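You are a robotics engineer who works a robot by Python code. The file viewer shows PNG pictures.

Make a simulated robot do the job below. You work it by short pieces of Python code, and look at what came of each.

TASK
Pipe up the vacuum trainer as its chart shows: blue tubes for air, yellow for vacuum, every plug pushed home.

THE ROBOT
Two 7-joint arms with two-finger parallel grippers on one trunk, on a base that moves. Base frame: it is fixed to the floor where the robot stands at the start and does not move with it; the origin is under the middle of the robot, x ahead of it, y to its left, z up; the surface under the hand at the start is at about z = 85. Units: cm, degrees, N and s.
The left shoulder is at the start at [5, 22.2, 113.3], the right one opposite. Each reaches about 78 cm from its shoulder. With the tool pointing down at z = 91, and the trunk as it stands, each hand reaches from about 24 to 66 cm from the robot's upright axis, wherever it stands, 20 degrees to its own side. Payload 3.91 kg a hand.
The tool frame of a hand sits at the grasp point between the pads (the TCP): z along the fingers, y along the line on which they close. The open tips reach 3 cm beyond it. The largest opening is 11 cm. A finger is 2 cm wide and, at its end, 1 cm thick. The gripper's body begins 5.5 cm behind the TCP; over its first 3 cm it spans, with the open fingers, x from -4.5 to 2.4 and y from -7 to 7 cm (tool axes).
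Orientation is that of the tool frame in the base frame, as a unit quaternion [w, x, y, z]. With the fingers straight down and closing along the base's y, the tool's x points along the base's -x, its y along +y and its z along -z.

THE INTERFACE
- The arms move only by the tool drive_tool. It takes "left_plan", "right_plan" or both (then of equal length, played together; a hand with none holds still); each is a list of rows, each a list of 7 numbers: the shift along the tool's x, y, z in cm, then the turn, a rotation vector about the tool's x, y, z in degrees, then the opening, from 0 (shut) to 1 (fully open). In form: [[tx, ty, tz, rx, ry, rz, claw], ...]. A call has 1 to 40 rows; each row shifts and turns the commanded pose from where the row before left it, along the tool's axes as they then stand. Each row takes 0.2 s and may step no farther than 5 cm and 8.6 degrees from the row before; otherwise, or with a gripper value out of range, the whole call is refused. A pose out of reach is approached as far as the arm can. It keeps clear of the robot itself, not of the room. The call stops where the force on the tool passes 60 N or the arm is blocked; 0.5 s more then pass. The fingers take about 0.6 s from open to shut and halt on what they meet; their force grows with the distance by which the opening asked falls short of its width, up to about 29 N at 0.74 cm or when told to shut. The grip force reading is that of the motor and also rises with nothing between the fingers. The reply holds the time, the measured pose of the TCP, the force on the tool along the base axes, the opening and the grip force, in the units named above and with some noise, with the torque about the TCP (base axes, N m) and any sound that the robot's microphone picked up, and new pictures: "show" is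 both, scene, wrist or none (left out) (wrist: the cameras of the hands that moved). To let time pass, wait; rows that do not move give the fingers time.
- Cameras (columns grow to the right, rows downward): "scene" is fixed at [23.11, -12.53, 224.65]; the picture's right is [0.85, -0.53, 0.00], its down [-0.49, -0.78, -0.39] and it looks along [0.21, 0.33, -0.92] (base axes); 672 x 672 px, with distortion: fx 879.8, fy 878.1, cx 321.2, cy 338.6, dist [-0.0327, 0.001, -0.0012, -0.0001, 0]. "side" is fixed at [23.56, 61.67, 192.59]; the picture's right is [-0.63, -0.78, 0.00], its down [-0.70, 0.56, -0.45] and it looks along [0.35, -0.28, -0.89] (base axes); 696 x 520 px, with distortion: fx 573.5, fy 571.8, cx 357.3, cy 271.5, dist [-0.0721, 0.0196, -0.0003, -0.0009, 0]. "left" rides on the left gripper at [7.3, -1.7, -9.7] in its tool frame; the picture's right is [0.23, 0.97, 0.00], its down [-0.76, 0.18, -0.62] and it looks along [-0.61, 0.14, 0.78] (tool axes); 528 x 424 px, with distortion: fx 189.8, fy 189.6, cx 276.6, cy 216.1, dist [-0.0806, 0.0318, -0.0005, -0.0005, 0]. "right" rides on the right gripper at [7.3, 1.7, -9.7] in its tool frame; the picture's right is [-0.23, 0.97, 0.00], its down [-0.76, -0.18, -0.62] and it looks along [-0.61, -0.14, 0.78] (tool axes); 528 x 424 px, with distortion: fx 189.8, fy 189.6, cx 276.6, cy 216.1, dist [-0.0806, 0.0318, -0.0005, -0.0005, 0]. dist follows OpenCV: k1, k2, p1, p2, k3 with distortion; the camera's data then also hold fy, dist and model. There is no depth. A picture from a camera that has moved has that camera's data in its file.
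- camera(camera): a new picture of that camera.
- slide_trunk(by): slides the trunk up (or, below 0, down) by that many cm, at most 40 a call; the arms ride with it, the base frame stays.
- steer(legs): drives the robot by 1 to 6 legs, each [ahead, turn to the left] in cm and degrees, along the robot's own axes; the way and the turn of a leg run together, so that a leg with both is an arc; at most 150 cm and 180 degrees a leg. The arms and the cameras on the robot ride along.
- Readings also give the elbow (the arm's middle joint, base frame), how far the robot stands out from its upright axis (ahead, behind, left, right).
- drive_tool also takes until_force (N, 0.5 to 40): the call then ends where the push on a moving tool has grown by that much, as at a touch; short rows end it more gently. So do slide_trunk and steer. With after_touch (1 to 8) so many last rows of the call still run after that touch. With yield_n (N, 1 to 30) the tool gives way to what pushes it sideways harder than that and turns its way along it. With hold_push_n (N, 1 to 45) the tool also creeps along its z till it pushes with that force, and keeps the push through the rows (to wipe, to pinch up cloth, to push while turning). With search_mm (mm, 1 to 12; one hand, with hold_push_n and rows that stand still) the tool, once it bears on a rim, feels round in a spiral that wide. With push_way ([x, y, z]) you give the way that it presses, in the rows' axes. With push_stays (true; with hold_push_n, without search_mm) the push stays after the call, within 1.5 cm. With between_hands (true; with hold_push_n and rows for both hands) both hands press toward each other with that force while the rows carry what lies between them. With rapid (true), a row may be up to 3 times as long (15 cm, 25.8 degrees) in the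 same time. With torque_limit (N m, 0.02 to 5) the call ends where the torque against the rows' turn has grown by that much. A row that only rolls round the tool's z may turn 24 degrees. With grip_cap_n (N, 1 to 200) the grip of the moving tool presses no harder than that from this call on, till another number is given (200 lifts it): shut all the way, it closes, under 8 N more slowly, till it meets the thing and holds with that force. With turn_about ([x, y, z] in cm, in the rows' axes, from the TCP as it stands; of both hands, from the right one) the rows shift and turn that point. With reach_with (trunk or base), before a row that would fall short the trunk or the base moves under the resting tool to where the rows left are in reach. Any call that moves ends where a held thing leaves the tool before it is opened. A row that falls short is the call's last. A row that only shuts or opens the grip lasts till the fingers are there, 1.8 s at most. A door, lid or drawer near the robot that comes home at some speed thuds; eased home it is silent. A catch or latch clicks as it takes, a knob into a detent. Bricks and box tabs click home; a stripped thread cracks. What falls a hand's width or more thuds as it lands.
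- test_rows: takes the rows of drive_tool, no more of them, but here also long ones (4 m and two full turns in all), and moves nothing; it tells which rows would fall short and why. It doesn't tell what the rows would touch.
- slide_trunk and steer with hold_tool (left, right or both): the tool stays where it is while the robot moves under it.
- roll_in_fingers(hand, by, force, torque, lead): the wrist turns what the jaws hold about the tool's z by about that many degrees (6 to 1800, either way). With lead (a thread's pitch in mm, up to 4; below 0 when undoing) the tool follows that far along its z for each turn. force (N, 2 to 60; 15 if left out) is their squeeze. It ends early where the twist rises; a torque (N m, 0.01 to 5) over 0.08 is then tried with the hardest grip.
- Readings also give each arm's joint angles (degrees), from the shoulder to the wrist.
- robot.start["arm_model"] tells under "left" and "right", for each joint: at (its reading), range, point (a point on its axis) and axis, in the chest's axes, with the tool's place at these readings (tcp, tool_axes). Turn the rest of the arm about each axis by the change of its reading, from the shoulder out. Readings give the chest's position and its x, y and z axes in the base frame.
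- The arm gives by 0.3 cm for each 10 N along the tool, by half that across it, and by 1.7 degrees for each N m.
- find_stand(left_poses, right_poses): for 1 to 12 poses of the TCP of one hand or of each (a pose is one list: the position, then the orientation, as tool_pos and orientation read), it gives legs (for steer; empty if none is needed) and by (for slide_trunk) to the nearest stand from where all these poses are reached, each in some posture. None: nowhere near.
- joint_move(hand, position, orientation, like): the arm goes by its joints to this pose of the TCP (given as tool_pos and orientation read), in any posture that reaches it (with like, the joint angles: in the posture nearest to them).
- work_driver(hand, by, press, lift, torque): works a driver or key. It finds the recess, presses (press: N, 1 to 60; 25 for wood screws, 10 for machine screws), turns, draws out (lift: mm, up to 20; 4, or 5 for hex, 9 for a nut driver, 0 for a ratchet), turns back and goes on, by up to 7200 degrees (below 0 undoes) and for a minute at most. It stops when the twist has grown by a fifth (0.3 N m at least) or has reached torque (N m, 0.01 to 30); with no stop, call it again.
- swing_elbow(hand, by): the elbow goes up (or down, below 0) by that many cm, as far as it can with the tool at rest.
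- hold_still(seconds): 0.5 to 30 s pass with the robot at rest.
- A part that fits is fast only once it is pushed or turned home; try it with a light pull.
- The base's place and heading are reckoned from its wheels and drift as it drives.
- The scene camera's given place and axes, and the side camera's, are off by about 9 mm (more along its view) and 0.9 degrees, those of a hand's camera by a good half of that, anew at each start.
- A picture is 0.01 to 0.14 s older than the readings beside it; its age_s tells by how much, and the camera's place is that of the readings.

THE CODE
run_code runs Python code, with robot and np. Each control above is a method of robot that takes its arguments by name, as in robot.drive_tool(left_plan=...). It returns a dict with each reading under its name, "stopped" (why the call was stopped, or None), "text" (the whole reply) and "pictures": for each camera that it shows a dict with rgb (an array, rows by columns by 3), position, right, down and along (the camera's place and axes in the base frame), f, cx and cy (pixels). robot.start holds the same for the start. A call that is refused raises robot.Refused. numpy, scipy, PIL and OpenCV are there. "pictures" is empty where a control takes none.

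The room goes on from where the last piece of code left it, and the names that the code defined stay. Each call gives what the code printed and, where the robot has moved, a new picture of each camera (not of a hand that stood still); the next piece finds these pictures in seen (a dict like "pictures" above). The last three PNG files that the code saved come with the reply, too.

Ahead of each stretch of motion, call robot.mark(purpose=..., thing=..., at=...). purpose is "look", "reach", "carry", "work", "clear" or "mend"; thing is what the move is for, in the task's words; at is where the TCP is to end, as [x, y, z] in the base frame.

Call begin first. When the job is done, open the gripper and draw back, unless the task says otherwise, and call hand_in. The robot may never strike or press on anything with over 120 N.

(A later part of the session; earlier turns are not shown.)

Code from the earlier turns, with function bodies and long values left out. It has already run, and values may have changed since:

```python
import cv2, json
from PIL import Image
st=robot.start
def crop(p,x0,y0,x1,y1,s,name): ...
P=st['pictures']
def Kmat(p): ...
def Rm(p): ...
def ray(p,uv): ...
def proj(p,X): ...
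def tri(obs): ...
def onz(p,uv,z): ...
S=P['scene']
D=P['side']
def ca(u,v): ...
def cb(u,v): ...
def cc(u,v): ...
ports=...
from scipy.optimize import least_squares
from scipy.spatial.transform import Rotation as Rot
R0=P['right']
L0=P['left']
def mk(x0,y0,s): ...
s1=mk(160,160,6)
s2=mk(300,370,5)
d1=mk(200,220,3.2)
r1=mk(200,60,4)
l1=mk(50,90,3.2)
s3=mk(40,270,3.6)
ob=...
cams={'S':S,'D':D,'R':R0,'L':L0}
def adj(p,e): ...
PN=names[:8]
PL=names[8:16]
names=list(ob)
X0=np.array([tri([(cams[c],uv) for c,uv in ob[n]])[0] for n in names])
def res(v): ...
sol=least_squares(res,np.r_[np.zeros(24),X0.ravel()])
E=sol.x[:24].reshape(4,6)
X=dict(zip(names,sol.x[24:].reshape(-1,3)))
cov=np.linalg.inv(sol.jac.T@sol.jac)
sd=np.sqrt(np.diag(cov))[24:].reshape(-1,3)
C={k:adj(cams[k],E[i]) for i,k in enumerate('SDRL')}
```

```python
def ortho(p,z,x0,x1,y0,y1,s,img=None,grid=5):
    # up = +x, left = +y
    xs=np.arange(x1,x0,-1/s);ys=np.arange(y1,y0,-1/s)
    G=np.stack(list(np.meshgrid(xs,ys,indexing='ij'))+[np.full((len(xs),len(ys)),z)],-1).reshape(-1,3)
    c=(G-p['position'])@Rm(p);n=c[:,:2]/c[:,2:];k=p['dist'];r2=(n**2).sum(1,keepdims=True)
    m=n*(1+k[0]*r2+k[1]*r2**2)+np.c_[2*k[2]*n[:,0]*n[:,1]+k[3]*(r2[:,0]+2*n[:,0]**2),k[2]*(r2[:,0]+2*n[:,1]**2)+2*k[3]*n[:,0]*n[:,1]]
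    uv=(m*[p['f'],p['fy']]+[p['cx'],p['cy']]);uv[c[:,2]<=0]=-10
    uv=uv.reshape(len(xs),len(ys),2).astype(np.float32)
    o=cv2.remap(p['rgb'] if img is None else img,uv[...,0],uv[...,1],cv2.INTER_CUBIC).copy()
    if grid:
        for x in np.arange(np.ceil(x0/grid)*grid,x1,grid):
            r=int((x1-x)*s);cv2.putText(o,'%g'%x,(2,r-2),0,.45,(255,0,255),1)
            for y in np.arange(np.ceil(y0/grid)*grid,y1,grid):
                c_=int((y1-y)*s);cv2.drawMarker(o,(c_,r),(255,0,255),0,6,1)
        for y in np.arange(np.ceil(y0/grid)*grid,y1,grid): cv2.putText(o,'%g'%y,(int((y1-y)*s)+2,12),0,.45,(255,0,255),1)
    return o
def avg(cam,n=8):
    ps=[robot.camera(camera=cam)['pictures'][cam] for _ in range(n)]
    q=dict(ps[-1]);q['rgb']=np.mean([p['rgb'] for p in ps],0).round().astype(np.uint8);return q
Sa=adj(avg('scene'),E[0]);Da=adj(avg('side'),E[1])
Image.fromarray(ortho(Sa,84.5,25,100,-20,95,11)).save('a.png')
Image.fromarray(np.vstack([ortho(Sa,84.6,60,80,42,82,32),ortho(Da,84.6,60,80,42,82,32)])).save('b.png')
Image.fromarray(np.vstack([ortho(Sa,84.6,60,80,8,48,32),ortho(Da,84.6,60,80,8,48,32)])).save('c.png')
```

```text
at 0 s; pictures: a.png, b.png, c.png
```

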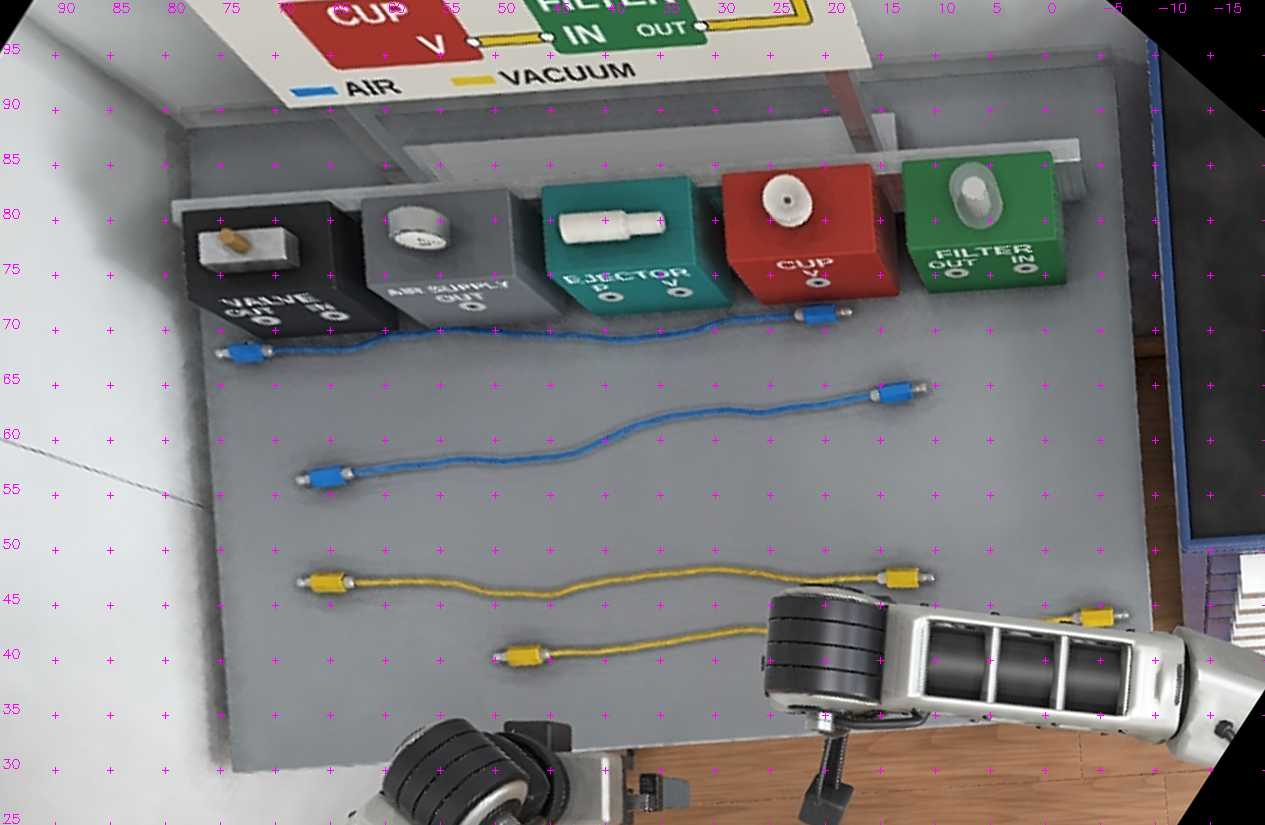

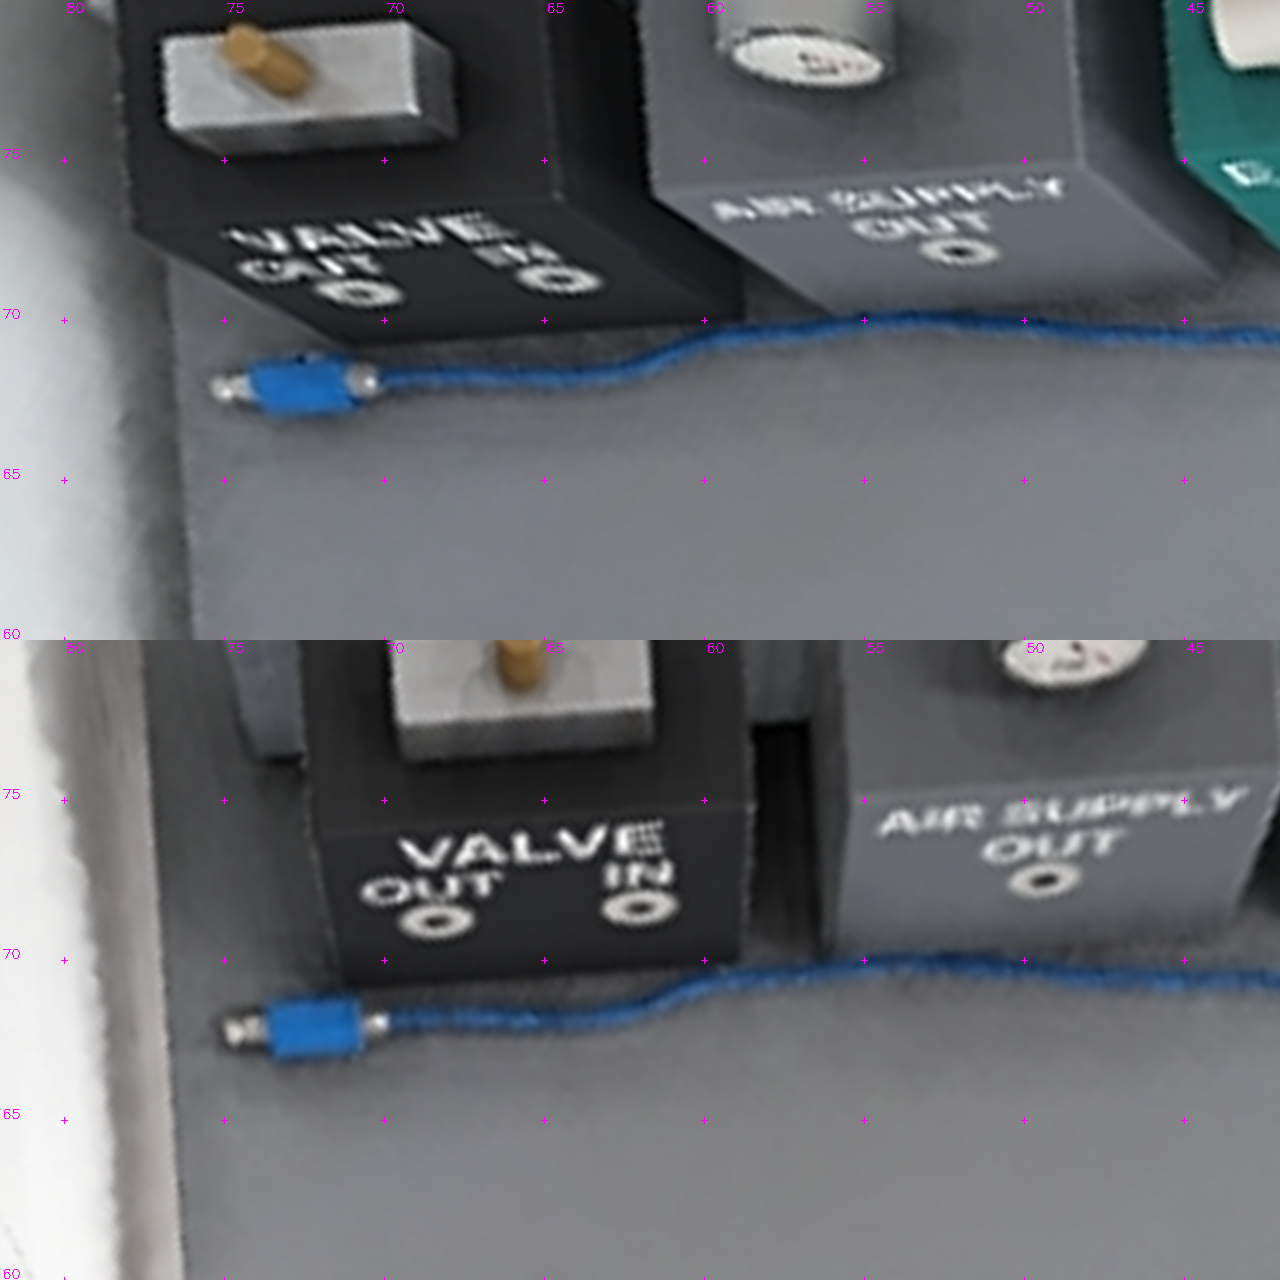

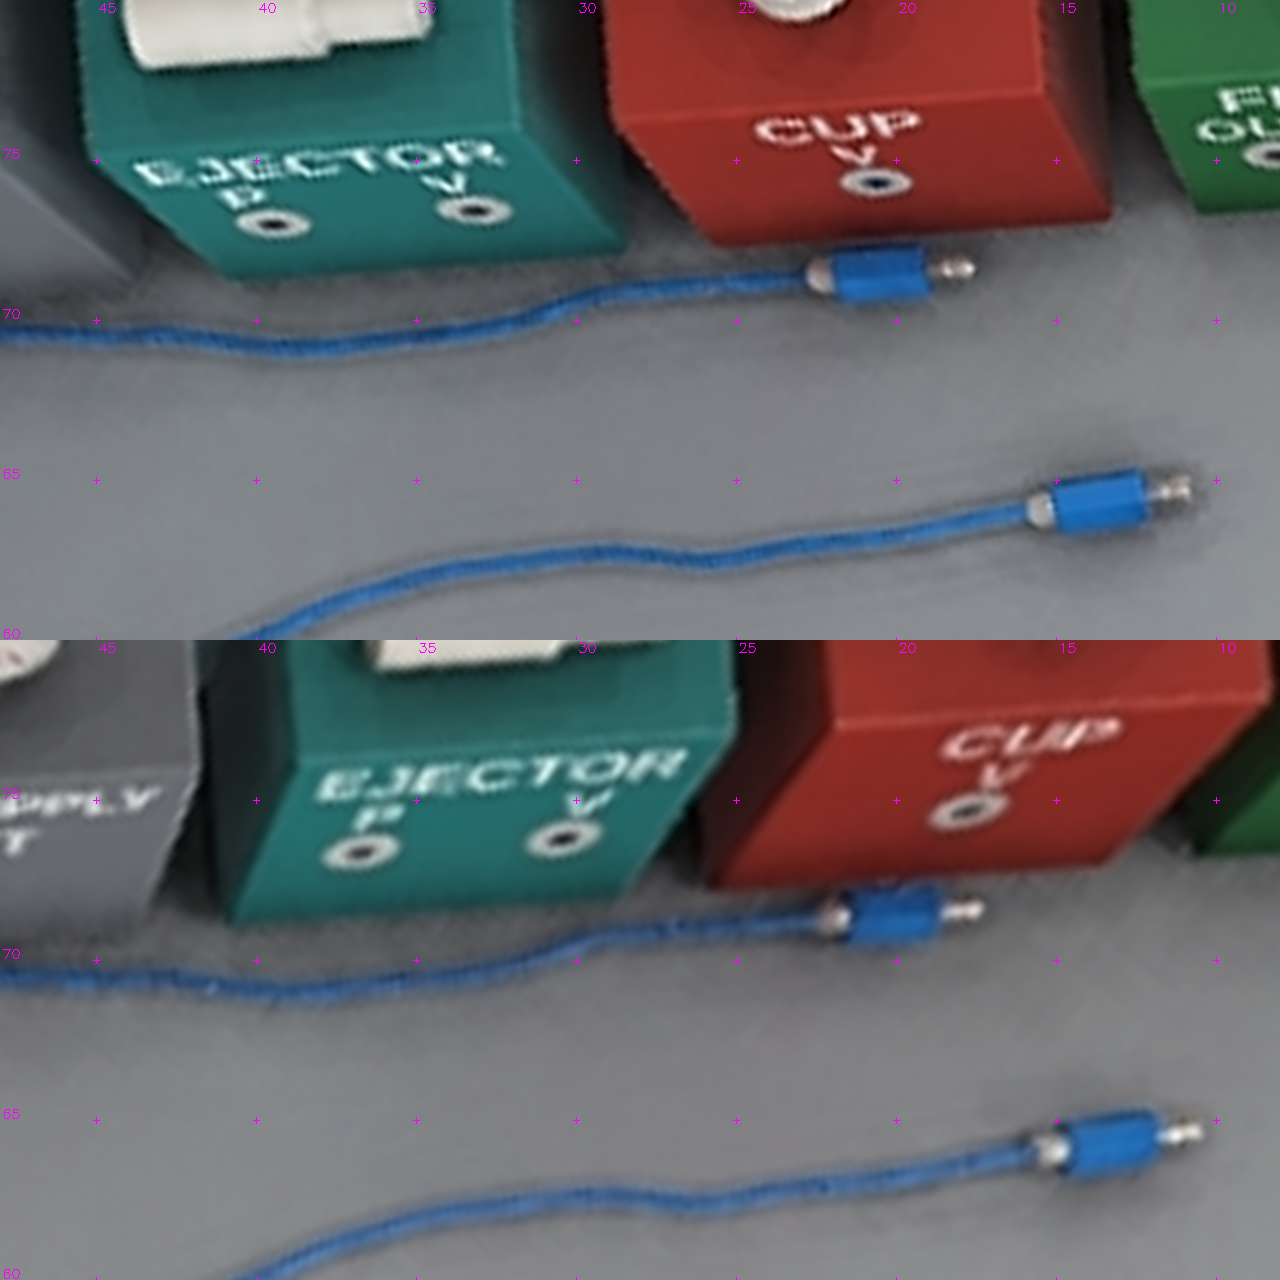

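```python
Sc,Dc=C['S'],C['D']
for n,a,b in [('cab corner',(462,580),(568,197)),('chart BL',(378,101),(168,264)),('chart BR',(566,302),(357,129)),('cupTop',cb(468,374),cc(834,226)),('filTop',cb(760,705),cc(1022,86)),('btn',ca(320,163),cc(163,728))]:
    print(n,*tri([(Sc,a),(Dc,b)]))
print('table FL',onz(Sc,(85,232),84.5),'BL',onz(Sc,(344,72),84.5), 'FR',onz(C['R'],r1(57,303),84.5))
# wall foot on floor
print('skirting',onz(Sc,s3(20,665),0),onz(Sc,s3(380,440),0),onz(C['L'],l1(925,185),0),onz(C['L'],l1(980,20),0))
print('skirting top',onz(Sc,s3(10,632),8),onz(Sc,s3(365,398),8))
print('legs',onz(C['L'],l1(518,35),0),onz(C['L'],l1(925,105),0))
def tpose(r,h):
    q=r[h+'_orientation'];return np.array(r[h+'_tool_pos'],float),Rot.from_quat([q[1],q[2],q[3],q[0]]).as_matrix()
def intool(p,T,uv,ax,val):
    o,d=ray(p,uv);o=T[1].T@(o-T[0]);d=T[1].T@d;return o+d*(val-o[ax])/d[ax]
T=tpose(st,'right')
for uv in [(112,318),(447,283),(141,269),(415,233)]: print(uv,intool(R0,T,uv,0,2.4),intool(R0,T,uv,2,-5.5))
for uv in [(347,166),(347,186),(216,212),(208,195)]: print(uv,intool(R0,T,uv,1,5.5 if uv[0]>270 else -5.5))
r=robot.test_rows(left_plan=[[0,0,0,0,0,-90,1],[0,0,0,0,0,-90,1]]);print(r)
Ra=avg('right');La=avg('left')
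crop(Ra,100,140,460,330,3.6,'a.png');crop(La,90,150,470,350,3.4,'b.png')
crop(Da,440,100,696,460,3,'c.png')
```

```text
cab corner [ 48.22 -12.71  96.42] [0.18, 0.18]
chart BL [ 82.02  58.67 101.42] [0.06, 0.06]
chart BR [ 85.62  12.32 100.87] [0.15, 0.15]
cupTop [75.89 19.8  98.5 ] [0.03, 0.03]
filTop [76.97  4.61 98.33] [0.03, 0.03]
btn [72.67 65.24 99.36] [0.09, 0.09]
table FL [29.69 73.32 84.5 ] BL [88.46 77.83 84.5 ] FR [35.46 -9.24 84.5 ]
skirting [-5.26 72.43  0.  ] [25.06 73.48  0.  ] [49.91 76.53  0.  ] [20.11 74.15  0.  ]
skirting top [-3.78 71.9   8.  ] [25.61 73.79  8.  ]
legs [40.91 -5.28 -0.  ] [35.65 70.33  0.  ]
(112, 318) [ 2.4  -5.14 -7.25] [-0.99 -9.75 -5.5 ]
(447, 283) [ 2.4   4.69 -7.33] [-1.27  7.07 -5.5 ]
(141, 269) [ 2.4  -5.28 -5.31] [ 2.61 -4.99 -5.5 ]
(415, 233) [ 2.4   4.87 -5.59] [ 2.29  4.94 -5.5 ]
(347, 166) [0.2  5.5  4.06]
(347, 186) [-1.65  5.5   4.11]
(216, 212) [-0.75 -5.5   2.61]
(208, 195) [ 0.86 -5.5   2.76]
{'stopped': None, 'text': 'every row is in reach', 'every row is in reach': '', 'pictures': {}}
at 0 s; pictures: scene, side, a.png, b.png, c.png
```

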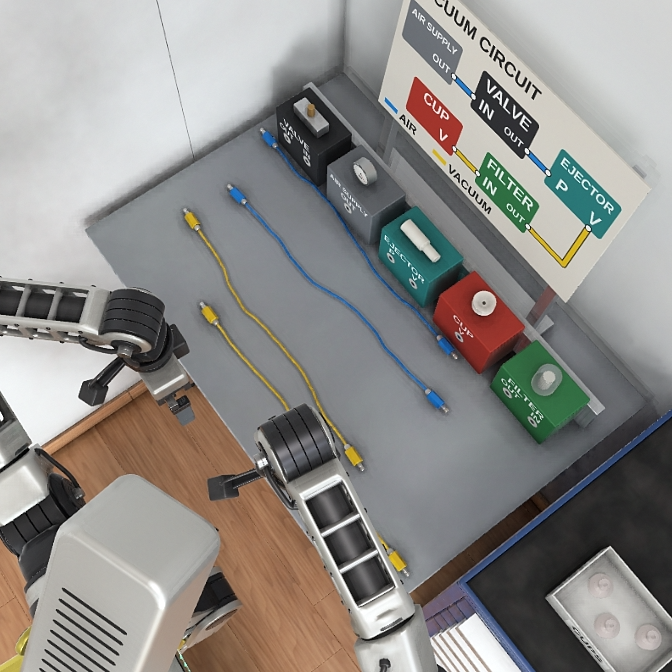

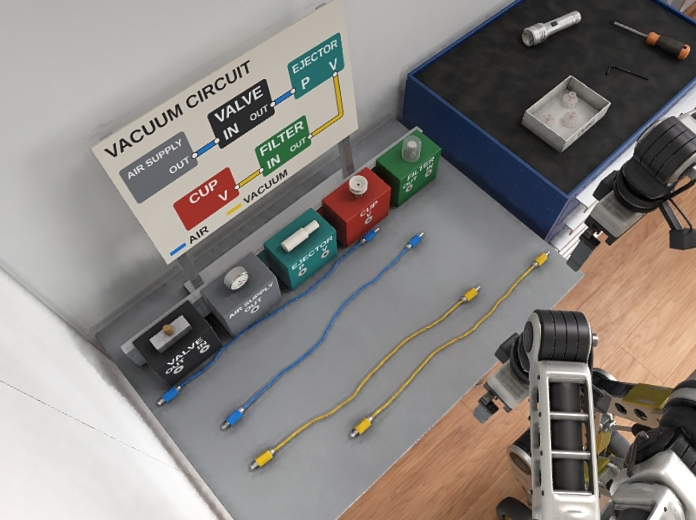

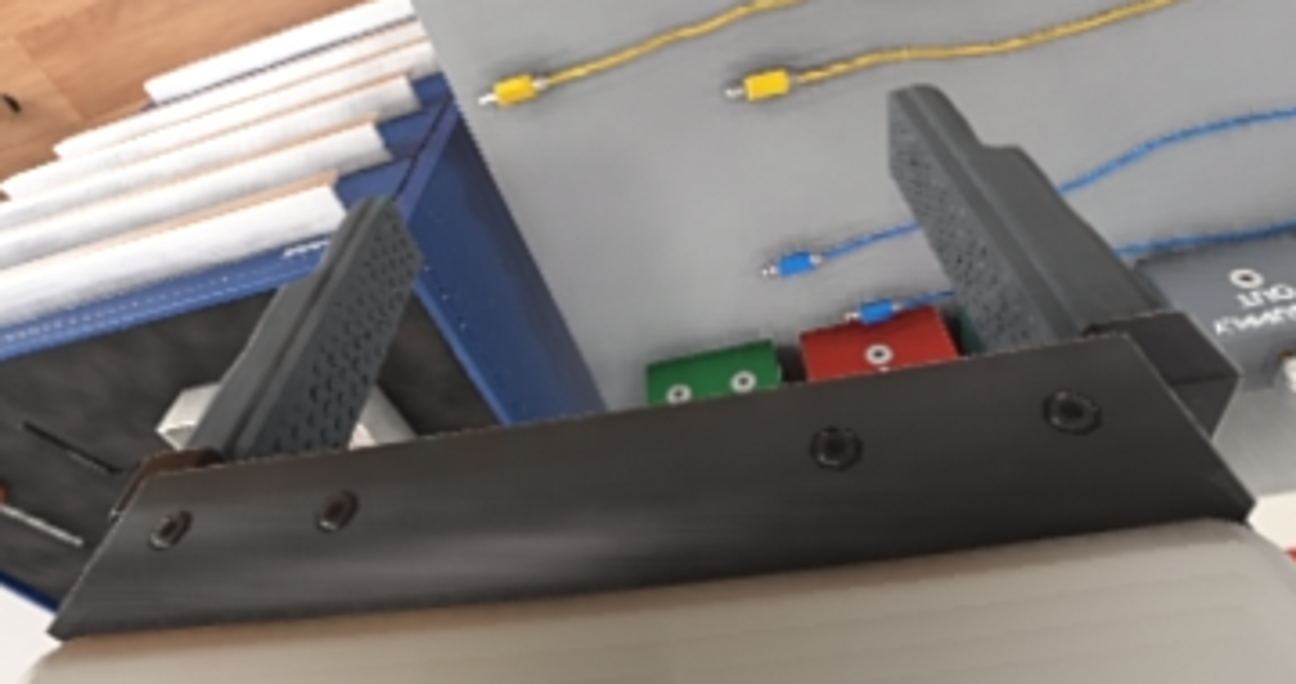

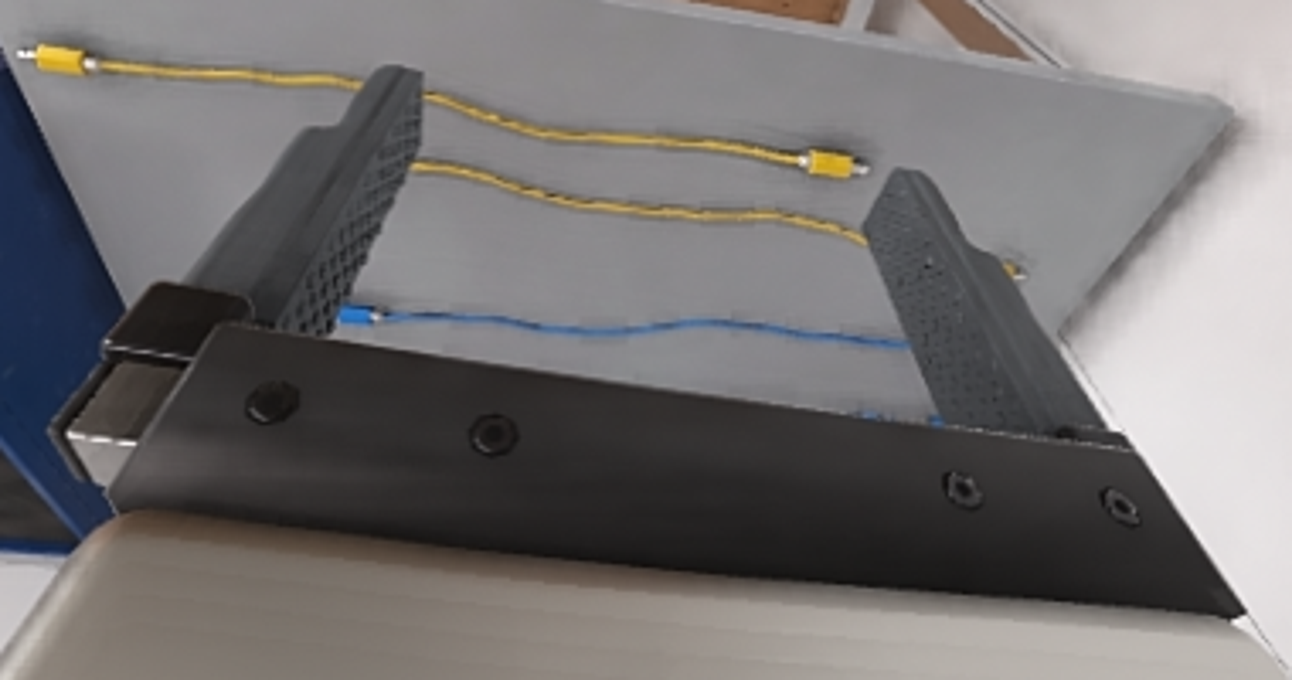

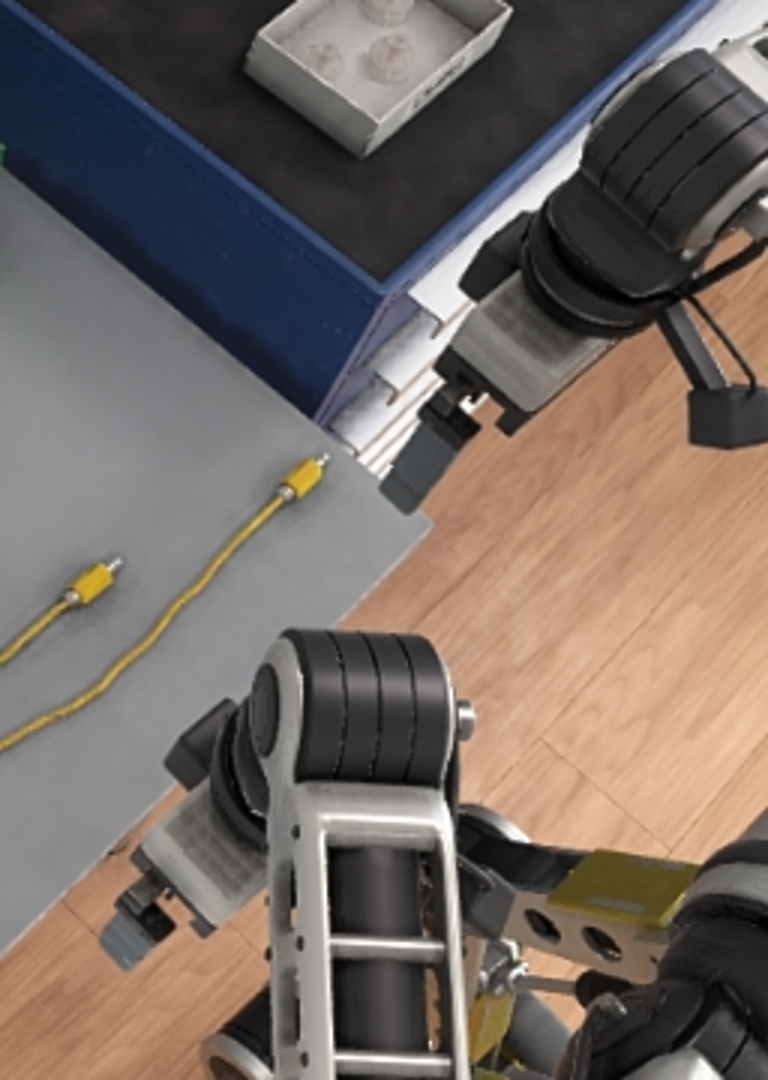

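```python
for p,uv in [(C['R'],(215,66)),(C['R'],(284,44)),(C['L'],(163,36)),(C['L'],(230,58)),(C['L'],(262,33))]: print(uv,onz(p,uv,6),onz(p,uv,0))
print('leg',tri([(C['R'],r1(245,180)),(C['L'],l1(518,35))]))
crop(Da,470,300,696,520,4.5,'a.png');crop(Sa,0,420,330,672,3.6,'b.png')
Image.fromarray(np.vstack([cv2.resize(Ra['rgb'][:130,100:400],None,fx=4,fy=4,interpolation=2),cv2.resize(La['rgb'][:130,80:380],None,fx=4,fy=4,interpolation=2)])).save('c.png')
AM=st['arm_model']
def fk(h,q):
    m=AM[h];R=np.eye(3);t=np.zeros(3);pts=[];axs=[]
    for i in range(7):
        a=np.array(m['axis'][i],float);a/=np.linalg.norm(a);p=np.array(m['point'][i],float)
        pts.append(R@p+t);axs.append(R@a)
        Ri=Rot.from_rotvec(a*np.radians(q[i]-m['at'][i])).as_matrix()
        t=t+R@(p-Ri@p);R=R@Ri
    return R@np.array(m['tcp'])+t,R@Rot.from_matrix(np.array(m['tool_axes']).T).as_matrix(),np.array(pts),np.array(axs)
def Rz(d): return Rot.from_euler('z',d,degrees=True).as_matrix()
def ori(yaw,al):
    a=np.radians(al);z=np.array([np.sin(a),0,-np.cos(a)]);x=np.array([np.cos(a),0,np.sin(a)])
    return Rz(yaw)@np.c_[x,np.cross(z,x),z]
def ikstep(h,q,p,R,n=30):
    q=np.array(q,float);lo,hi=np.array(AM[h]['range']).T
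    for _ in range(n):
        pp,RR,pts,axs=fk(h,q);e=np.r_[p-pp,20*Rot.from_matrix(R@RR.T).as_rotvec()]
        if np.linalg.norm(e)<.02:break
        J=np.r_[np.cross(axs,pp-pts).T,20*axs.T]
        dq=np.degrees(J.T@np.linalg.solve(J@J.T+1*np.eye(6),e));dq*=min(1,15/np.abs(dq).max())
        q=np.clip(q+dq,lo,hi)
    return q,np.linalg.norm(e)
def family(h,p,R,chest,hd,N=40):
    Rb=Rz(hd);pc=Rb.T@(np.array(p)-chest);Rc=Rb.T@R;lo,hi=np.array(AM[h]['range']).T;out=[];rng=np.random.default_rng(0)
    for _ in range(N):
        q0=lo+(hi-lo)*(.2+.6*rng.random(7));q0[5]=60
        q,e=ikstep(h,q0,pc,Rc,40)
        if e<.1: out.append((np.minimum(q-lo,hi-q).min(),q,Rb@fk(h,q)[2][3]+chest))
    return sorted(out,key=lambda a:-a[0])
chest=np.array([13,16,113.4]);hd=10
U=np.array([.9977,.0684,0]);V=np.array([-.0684,.9977,0])
tests=[('left','b2L',[56.6,63.6,87.6],ori(94,40)),('left','VIN',X['VIN']-3*U+[0,0,2],ori(4,40)),('left','VOUT',X['VOUT']-3*U+[0,0,2],ori(4,40)),('left','b2R',[63,24,87.6],ori(-86,40)),('left','CV',X['CV']-3*U+[0,0,2],ori(4,40)),
('left','y2L',[40.4,46,87.6],ori(94,40)),('left','hook',[64.3,38,87.6],ori(-86,0)),('right','EP',X['EP']-3*U+[0,0,2],ori(4,40)),('right','FIN',X['FIN']-3*U+[0,0,2],ori(4,40)),('right','y2R',[43.8,-3.5,87.6],ori(-86,40)),('right','y1R',[47.4,14,87.6],ori(-90,40)),('right','b1R',[65,23,87.6],ori(-40,40))]
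for h,n,p,R in tests:
    f=family(h,p,R,chest,hd,14)
    print(h,n,len(f))
    for a in f[:2]: print('    ',round(a[0]),a[1].round(),a[2].round())
```

```text
(215, 66) [ 17.31 -23.54   6.  ] [ 16.87 -25.07   0.  ]
(284, 44) [16.87 13.96  6.  ] [16.41 14.23  0.  ]
(163, 36) [ 18.14 -26.19   6.  ] [ 18.08 -28.98   0.  ]
(230, 58) [19.27  4.74  6.  ] [19.27  3.53  0.  ]
(262, 33) [ 6.99 18.39  6.  ] [ 6.36 17.88  0.  ]
leg (array([41.33, -5.61, -1.39]), [0.18, 0.18])
left b2L 8
     9 [  63.   45.  -69.   83. -145.  106.  114.] [ 31.  62. 104.]
     8 [ 106.   36. -139.   83. -104.   78.  133.] [ 35.  59. 119.]
left VIN 11
     49 [  69.   58.  -73.   82. -115.   49.   23.] [ 26.  65. 108.]
     42 [  55.   54.  -52.   82. -122.   57.   17.] [ 26.  64. 104.]
left VOUT 12
     60 [  70.   60.  -74.   72. -104.   46.    8.] [ 25.  66. 108.]
     52 [  58.   56.  -54.   72. -112.   53.    5.] [ 25.  65. 105.]
left b2R 9
     45 [ 68.  22. -75.  73. -79.  64. -55.] [ 38.  53. 103.]
     45 [ 66.  22. -73.  73. -81.  65. -55.] [ 38.  52. 103.]
left CV 7
     23 [  95.   -0. -112.   76. -123.   60.   86.] [ 44.  42. 115.]
     20 [  74.    3.  -84.   76. -144.   76.   71.] [ 43.  43. 106.]
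left y2L 3
     6 [ 113.   23. -141.  127.   83.  -85.    0.] [ 38.  54. 123.]
     0 [   0.  -23.  -10.  127.  -70. -110. -125.] [18. 27. 86.]
left hook 7
     24 [  75.   22.  -78.   68. -105.   91.  -51.] [ 40.  53. 107.]
     22 [  73.   22.  -74.   68. -108.   93.  -52.] [ 39.  53. 106.]
right EP 6
     8 [  78.  -15.  -87.   50. -142.   76.   78.] [ 47.   9. 107.]
     8 [  83.  -15.  -96.   50. -133.   73.   81.] [ 48.   9. 110.]
right FIN 9
     24 [  65.   53.  -73.  107. -140.   71.   63.] [ 43. -24. 106.]
     15 [  44.   44.  -44.  107. -149.   81.   49.] [ 41. -22.  98.]
right y2R 3
     2 [  86.   40. -113.  132.   78. -113.   12.] [ 48. -18. 111.]
     0 [  83.   41. -110.  132. -103.  115. -169.] [ 48. -19. 110.]
right y1R 4
     0 [  83.    7. -104.   97.   90. -115.   13.] [ 51.  -1. 109.]
     0 [  83.    7. -104.   97.  -90.  115. -167.] [ 51.  -1. 109.]
right b1R 7
     19 [  86.   -3. -107.   69. -121.   96.  126.] [ 50.   4. 111.]
     3 [ 108.  -19. -144.   69.  100.  -69.  -49.] [ 46.  10. 120.]
at 0 s; pictures: a.png, b.png, c.png
```

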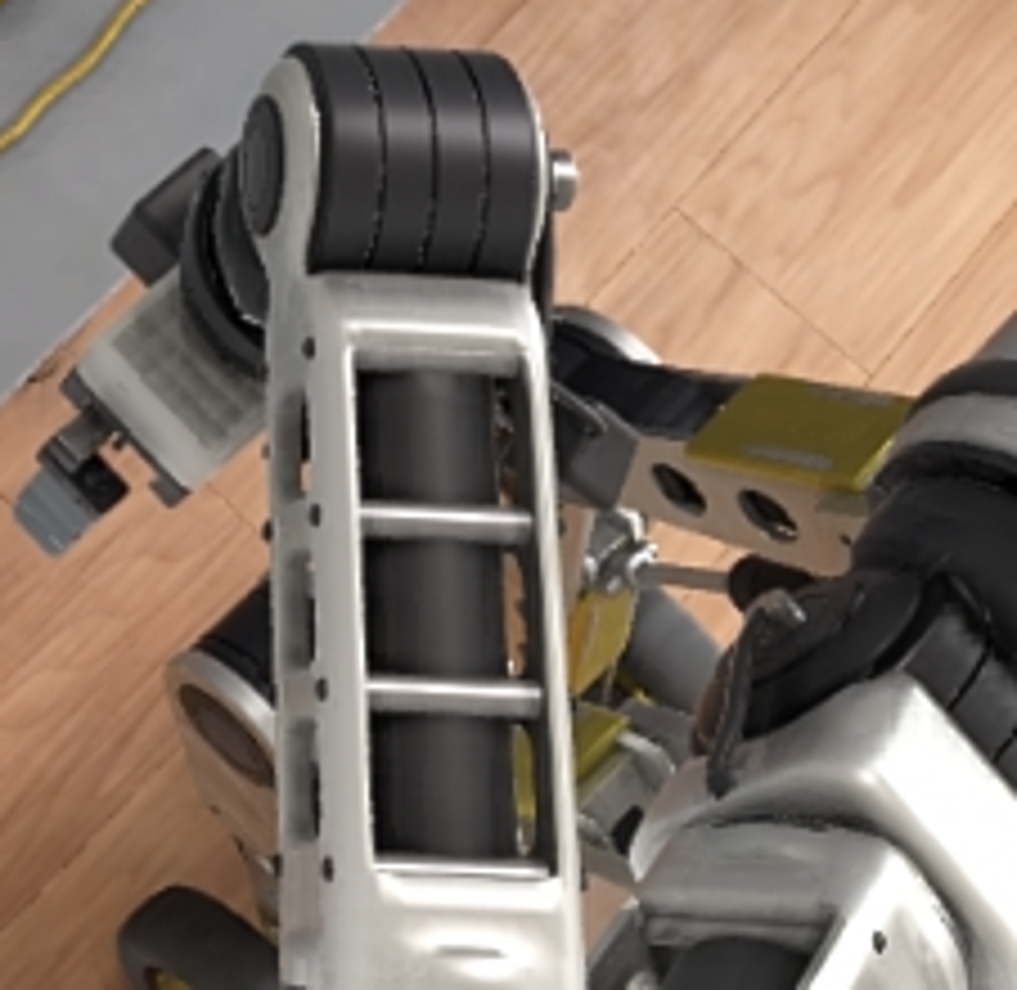

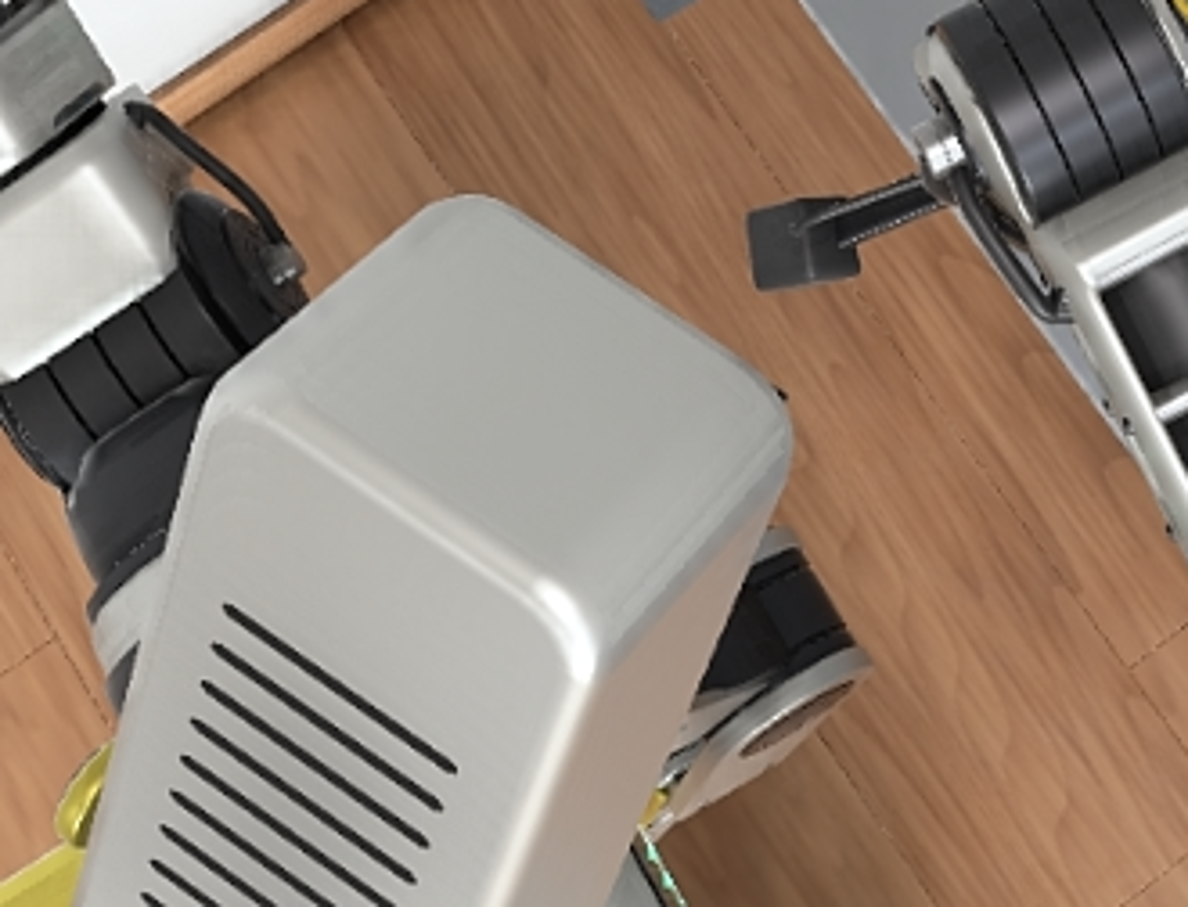

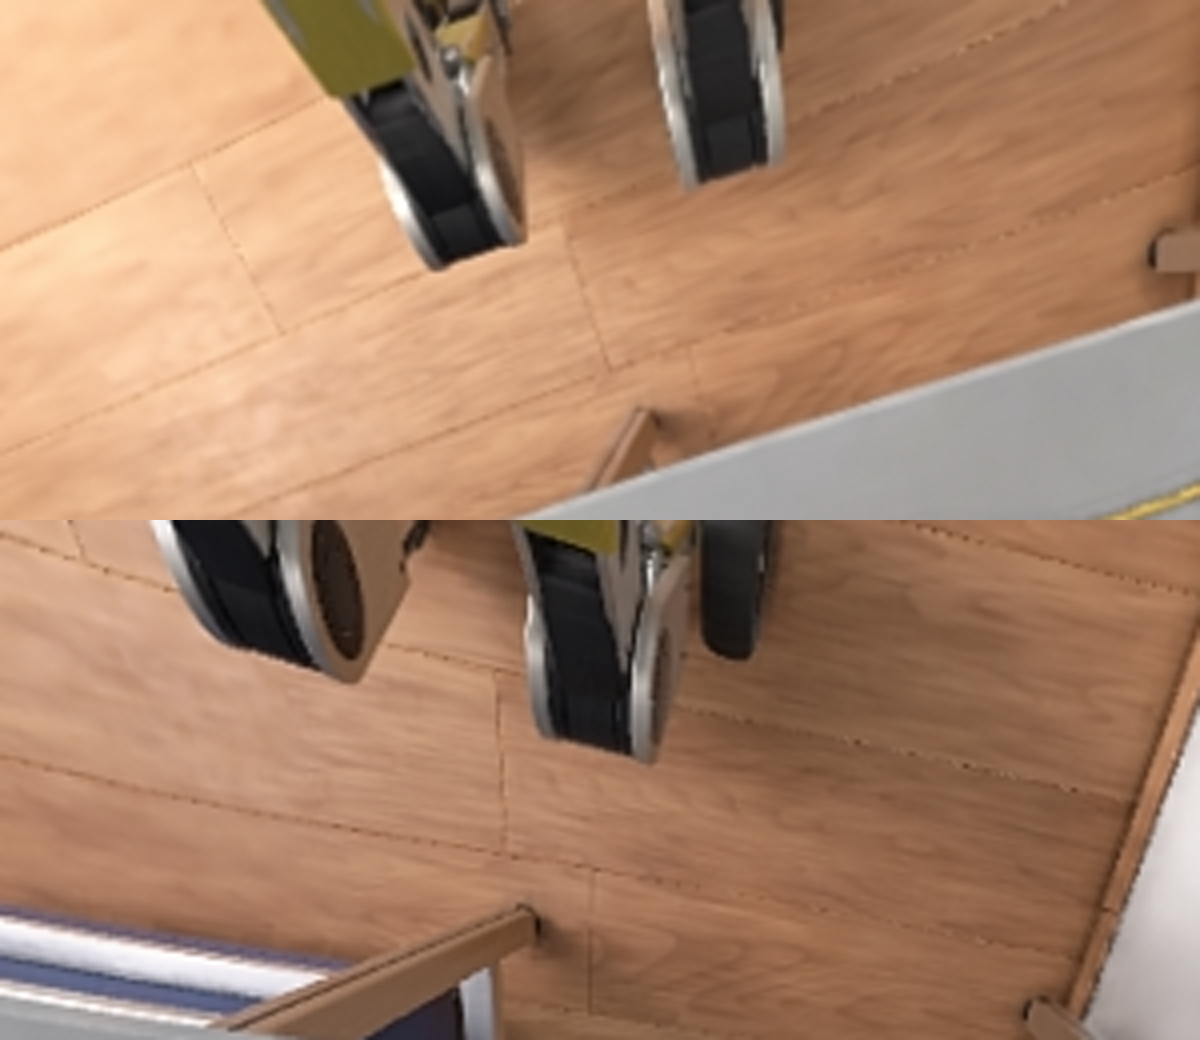

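```python
import time
AX={h:np.array(AM[h]['axis'])/np.linalg.norm(AM[h]['axis'],axis=1)[:,None] for h in AM}
SK={h:[np.array([[0,-a[2],a[1]],[a[2],0,-a[0]],[-a[1],a[0],0]]) for a in AX[h]] for h in AM}
SK2={h:[k@k for k in SK[h]] for h in AM};PT={h:np.array(AM[h]['point'],float) for h in AM};AT={h:np.array(AM[h]['at']) for h in AM}
TA={h:Rot.from_matrix(np.array(AM[h]['tool_axes']).T).as_matrix() for h in AM};I3=np.eye(3)
LO,HI=np.array(AM['left']['range']).T
def fk(h,q):
    R=I3;t=np.zeros(3);pts=np.empty((7,3));axs=np.empty((7,3));d=np.radians(q-AT[h]);s=np.sin(d);c=1-np.cos(d)
    for i in range(7):
        p=PT[h][i];pts[i]=R@p+t;axs[i]=R@AX[h][i];R=R@(I3+s[i]*SK[h][i]+c[i]*SK2[h][i]);t=pts[i]-R@p
    return R@AM[h]['tcp']+t,R@TA[h],pts,axs
def ik3(h,q,p,R,n=25):
    q=q.copy();idx=[0,1,3,4,5,6]
    for _ in range(n):
        pp,RR,pts,axs=fk(h,q);e=np.r_[p-pp,20*cv2.Rodrigues(R@RR.T)[0][:,0]]
        if e@e<.003:return q,pts
        J=np.r_[np.cross(axs,pp-pts).T,20*axs.T][:,idx]
        dq=np.degrees(np.linalg.solve(J.T@J+.5*np.eye(6),J.T@e));dq*=min(1,30/np.abs(dq).max());q[idx]+=dq
    return None,None
def wall(p): return 75+.0686*(p[0]-25)-p[1]
def sweep(h,p,R,chest,hd):
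    Rb=Rz(hd);pc=Rb.T@(np.array(p)-chest);Rc=Rb.T@R;out=[];q=np.array([50,40,-30,80,-110,70,0.])
    for j3 in range(-30,-141,-15):
        q[2]=j3;q2,pts=ik3(h,q,pc,Rc)
        if q2 is None: continue
        q=q2.copy();q2[[4,6]]=(q2[[4,6]]+180)%360-180
        out.append((np.minimum(q2-LO,HI-q2).min(),q2,Rb@pts[3]+chest))
    return out
def mktests(al):
    o=-(1.4+2*np.sin(np.radians(al)))*U+[0,0,2*np.cos(np.radians(al))]
    return [('left','b2L',[56.6,63.9,87.6],ori(94,al)),('left','VOUT',X['VOUT']+o,ori(4,al)),('left','b2R',[63,24,87.6],ori(-86,al)),('left','CV',X['CV']+o,ori(4,al)),('left','y1L',[47,64,87.6],ori(90,al)),
('left','y2L',[40.4,46,87.6],ori(94,al)),('left','hook',[64.3,38,87.6],ori(-86,0)),('right','EP',X['EP']+o,ori(4,al)),('right','FIN',X['FIN']+o,ori(4,al)),('right','y2R',[43.8,-3.5,87.6],ori(-86,al)),('right','y1R',[47.4,14,87.6],ori(-90,al)),('right','b1R',[65,23,87.6],ori(-50,al))]
print([t[1] for t in mktests(30)]);t0=time.time()
for al in (20,30):
  for ch,hd in [((13,16),10),((13,20),4),((12,24),4),((13,24),12)]:
    for dz in (0,10):
        row=[]
        for h,n,p,R in mktests(al):
            f=[a for a in sweep(h,p,R,np.r_[ch,113.4+dz],hd) if wall(a[2])>9 and a[2][2]>98]
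            row.append(round(max([a[0] for a in f])) if f else -99)
        print(al,ch,hd,dz,row)
print(time.time()-t0)
```

```text
['b2L', 'VOUT', 'b2R', 'CV', 'y1L', 'y2L', 'hook', 'EP', 'FIN', 'y2R', 'y1R', 'b1R']
20 (13, 16) 10 0 [32, 46, 39, 18, 8, 10, 39, -99, 42, -3, 4, 24]
20 (13, 16) 10 10 [42, 35, 35, 14, 25, 15, 41, -99, 45, 4, 4, 21]
20 (13, 20) 4 0 [2, 35, 42, 21, -99, -4, 39, -6, 44, 5, -1, 22]
20 (13, 20) 4 10 [27, 57, 39, 17, -99, 9, 42, -99, 48, 11, 0, 20]
20 (12, 24) 4 0 [-99, -99, 35, 10, -99, -5, 39, 8, 46, 9, -5, 29]
20 (12, 24) 4 10 [9, 31, 31, 4, -99, 4, 39, 0, 52, 18, 1, 27]
20 (13, 24) 12 0 [2, 26, 23, -6, -99, -6, 31, 24, 45, 1, 3, 28]
20 (13, 24) 12 10 [13, 35, 19, -99, -99, 7, 28, 21, 49, 12, 6, 34]
30 (13, 16) 10 0 [27, 57, 43, 23, 2, 5, 39, 4, 42, 3, 5, 20]
30 (13, 16) 10 10 [37, 50, 38, 20, 27, 7, 41, -9, 34, 5, 3, 17]
30 (13, 20) 4 0 [12, -99, 47, 25, -99, -3, 39, 4, 44, -2, 0, 19]
30 (13, 20) 4 10 [34, 37, 43, 22, -99, 3, 42, -3, 38, 5, -1, 16]
30 (12, 24) 4 0 [-99, -99, 40, 15, -99, -1, 39, 13, 47, 6, -3, 23]
30 (12, 24) 4 10 [12, -99, 35, 12, -99, 2, 39, 9, 42, 11, -2, 24]
30 (13, 24) 12 0 [12, -99, 28, 3, -99, -5, 31, 27, 42, 2, 4, 27]
30 (13, 24) 12 10 [27, 25, 23, -2, -8, -1, 28, 24, 37, 8, 6, 27]
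1.9667575359344482
at 0 s; pictures: none, as the robot has not moved
```

```python
FL=np.diag([-1.,-1,1])
def oriv(yaw,al,top): return ori(yaw,al) if top else ori(yaw,al)@FL
def mktests(al,aly):
    o=lambda a:-(1.4+2*np.sin(np.radians(a)))*U+[0,0,2*np.cos(np.radians(a))]
    return [('left','b2L',[56.6,63.9,87.6],oriv(94,al,1)),('left','b2Lb',[56.6,63.9,87.6],oriv(94,al,0)),('left','VINb',X['VIN']+o(al),oriv(4,al,0)),('left','VOUT',X['VOUT']+o(al),oriv(4,al,1)),('left','b2R',[63,24,87.6],oriv(-86,al,1)),
('left','hook',[64.3,38,87.6],ori(-86,0)),('right','EP',X['EP']+o(al),oriv(4,al,0)),('right','b1R',[65,23,87.6],oriv(-50,al,0)),
('left','y1L',[47,64,87.6],oriv(90,aly,0)),('left','y2L',[40.4,46,87.6],oriv(94,aly,0)),('left','CV',X['CV']+o(aly),oriv(4,aly,0)),('right','FIN',X['FIN']+o(aly),oriv(4,aly,0)),('right','y2R',[43.8,-3.5,87.6],oriv(-86,aly,0)),('right','y1R',[47.4,14,87.6],oriv(-90,aly,0))]
print([t[1] for t in mktests(30,20)]);t0=time.time();resu=[]
for cx in (9,12,15):
  for cy in (14,17,20):
   for hd in (4,10,16,22):
    for dz in (0,8):
        row=[]
        for h,n,p,R in mktests(30,22):
            f=[a for a in sweep(h,p,R,np.r_[cx,cy,113.4+dz],hd) if wall(a[2])>9.5 and a[2][2]>98 and a[1][3]>25]
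            row.append(round(max([a[0] for a in f])) if f else -99)
        resu.append((min(row[3:]),cx,cy,hd,dz,row))
for a in sorted(resu,key=lambda a:-a[0])[:16]: print(a)
print(time.time()-t0)
```

```text
['b2L', 'b2Lb', 'VINb', 'VOUT', 'b2R', 'hook', 'EP', 'b1R', 'y1L', 'y2L', 'CV', 'FIN', 'y2R', 'y1R']
(8, 15, 14, 16, 8, [36, 36, 3, 45, 36, 38, 8, 23, 40, 22, 14, 42, 8, 27])
(6, 15, 17, 10, 8, [33, 33, 18, 60, 42, 42, 6, 21, 16, 17, 19, 43, 10, 27])
(6, 15, 17, 16, 8, [34, 34, 13, 54, 32, 35, 17, 26, 17, 21, 8, 42, 6, 27])
(5, 12, 20, 10, 8, [32, 32, 21, 49, 32, 36, 11, 25, 10, 23, 5, 42, 13, 27])
(4, 12, 14, 16, 0, [30, 30, -1, 39, 34, 34, 8, 21, 31, 21, 10, 42, 4, 27])
(4, 12, 17, 10, 0, [27, 27, 11, 57, 40, 38, 5, 21, 4, 15, 15, 44, 7, 27])
(3, 15, 14, 22, 8, [37, 37, 1, 31, 26, 27, 19, 27, 39, 26, 3, 40, 4, 27])
(2, 12, 17, 16, 0, [28, 28, 7, 49, 30, 31, 17, 27, 7, 21, 3, 44, 2, 27])
(2, 15, 20, 16, 8, [31, 31, 22, 38, 28, 32, 24, 27, 8, 22, 2, 43, 4, 27])
(0, 15, 14, 10, 0, [27, 27, 8, 58, 49, 39, 0, 17, 11, 9, 26, 42, 4, 27])
(-1, 15, 14, 16, 0, [28, 28, 5, 53, 39, 38, 12, 22, 17, 14, 16, 41, -1, 27])
(-4, 15, 17, 22, 8, [35, 35, 6, 43, 22, 24, 27, 27, 20, 26, -4, 39, 2, 27])
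(-5, 15, 14, 22, 0, [30, 30, -1, 42, 29, 30, 22, 27, 31, 19, 6, 35, -5, 25])
(-8, 15, 17, 22, 0, [27, 27, 7, 51, 25, 28, 29, 27, 4, 19, 0, 35, -8, 20])
(-99, 9, 14, 4, 0, [29, 29, 2, 47, 49, 38, -99, -99, 27, 17, 26, 39, 20, 23])
(-99, 9, 14, 4, 8, [38, 38, -1, 38, 45, 42, -99, -99, 42, 24, 23, 40, 27, 23])
19.649152278900146
at 0 s; pictures: none, as the robot has not moved
```

```python
from scipy.interpolate import PchipInterpolator, CubicSpline
from scipy.spatial.transform import RotationSpline, Slerp
LOG=[]
def state(cam='scene',n=6):
    rs=[robot.camera(camera=cam) for _ in range(n)];return rs
rs=state('left',10);print(list(rs[0].keys()))
print(np.std([r['pictures']['left']['position'] for r in rs],0),np.std([r['pictures']['left']['along'] for r in rs],0)*57)
CUR={h:tpose(st,h) for h in('left','right')};OPEN={'left':1.,'right':1.};LAST=[st]
def upd(r,show=True):
    LAST[0]=r
    for h in CUR:
        if h+'_tool_pos' in r: CUR[h]=tpose(r,h)
    if show: print(r['text'])
    return r
def path(h,wps,vmax=3.5,wmax=7.5,n=None,ease=True,start=None):
    # wps: list of (pos,R,opening); smooth path, returns poses
    p0,R0_=start or CUR[h];ps=[p0]+[np.array(w[0],float) for w in wps];Rs=[R0_]+[w[1] for w in wps];os_=[OPEN[h]]+[w[2] for w in wps]
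    ro=Rot.from_matrix(np.array(Rs));d=[max(np.linalg.norm(ps[i+1]-ps[i])/vmax,np.degrees((ro[i].inv()*ro[i+1]).magnitude())/wmax,.3) for i in range(len(wps))]
    s=np.r_[0,np.cumsum(d)];fp=PchipInterpolator(s,np.array(ps));fr=Slerp(s,ro)
    N=n or int(np.ceil(s[-1]*1.05))+(2 if ease else 0)
    while True:
        w=np.ones(N)
        if ease and N>=4: w[0]=w[-1]=.35;w[1]=w[-2]=.75
        t=np.clip(np.cumsum(w)/w.sum()*s[-1],0,s[-1]);P_=fp(t);R_=fr(t).as_matrix();O=np.interp(t,s,os_)
        rows=[];pp,RR=p0,R0_
        for p,R,o in zip(P_,R_,O):
            rows.append([float(x) for x in np.r_[RR.T@(p-pp),np.degrees(Rot.from_matrix(RR.T@R).as_rotvec()),np.clip(o,0,1)]]);pp,RR=p,R
        A=np.array(rows)
        if np.linalg.norm(A[:,:3],axis=1).max()<4.9 and np.linalg.norm(A[:,3:6],axis=1).max()<8.5: return rows
        N+=1
def plans(left=None,right=None,**k):
    W={h:w for h,w in(('left',left),('right',right)) if w}
    N=max(len(path(h,w,**k)) for h,w in W.items());k.pop('n',None)
    return {h+'_plan':path(h,w,n=N,**k) for h,w in W.items()}
def drive(pl,verbose=True,**k):
    r=robot.drive_tool(**pl,**k)
    for h in CUR:
        if h+'_plan' in pl: OPEN[h]=pl[h+'_plan'][-1][6]
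    upd(r,False)
    if verbose: brief(r,[h for h in CUR if h+'_plan' in pl])
    return r
def brief(r,hs=('left','right')):
    print('t',r['t'],'stopped:',r['stopped'],'chest',r['chest position'],[k for k in r if k not in st and k!='pictures'],[r[k] for k in r if k not in st and k!='pictures'])
    for h in hs: print(' ',h,r[h+'_tool_pos'],'F',r[h+'_contact_force'],'M',r[h+'_moment'],'open',r[h+'_opening'],r[h+'_grip_force'],'q',r[h+'_joint angles'],'elb',r[h+'_elbow'],'wall %.1f'%wall(r[h+'_elbow']))
def predict(h,rows):
    r=LAST[0];ch=np.array(r['chest position']);Rb=np.array(r['chest axes']).T;Rb=Rot.from_matrix(Rb).as_matrix();q=np.array(r[h+'_joint angles'],float);p,R=CUR[h];out=[]
    for w in rows:
        p=p+R@w[:3];R=R@Rot.from_rotvec(np.radians(w[3:6])).as_matrix();q,e=ikstep(h,q,Rb.T@(p-ch),Rb.T@R);el=Rb@fk(h,q)[2][3]+ch;out.append((wall(el),el[2],e))
    o=np.array(out);print(h,'pred q',q.round(),'elbow',el.round(),'min wall %.1f min z %.1f maxerr %.2f'%(o[:,0].min(),o[:,1].min(),o[:,2].max()))
pl=plans(left=[([42,20,108],oriv(-120,20,1),.4)],right=[([32,-27,106],oriv(-35,25,0),.4)])
print(len(pl['left_plan']),robot.test_rows(**pl)['text'])
for h in CUR: predict(h,pl[h+'_plan'])
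```

```text
['stopped', 'text', 'taken', 'pictures']
[0. 0. 0.] [0. 0. 0.]
14 every row is in reach
left pred q [-33. 147.  28.  96. -23.  73. -98.] elbow [ 20.  38. 134.] min wall 25.7 min z 128.4 maxerr 0.02
right pred q [118.  69. -92. 143. -89. 104. -75.] elbow [ 16. -49. 119.] min wall 96.5 min z 119.1 maxerr 0.00
at 0 s; pictures: scene, side
```

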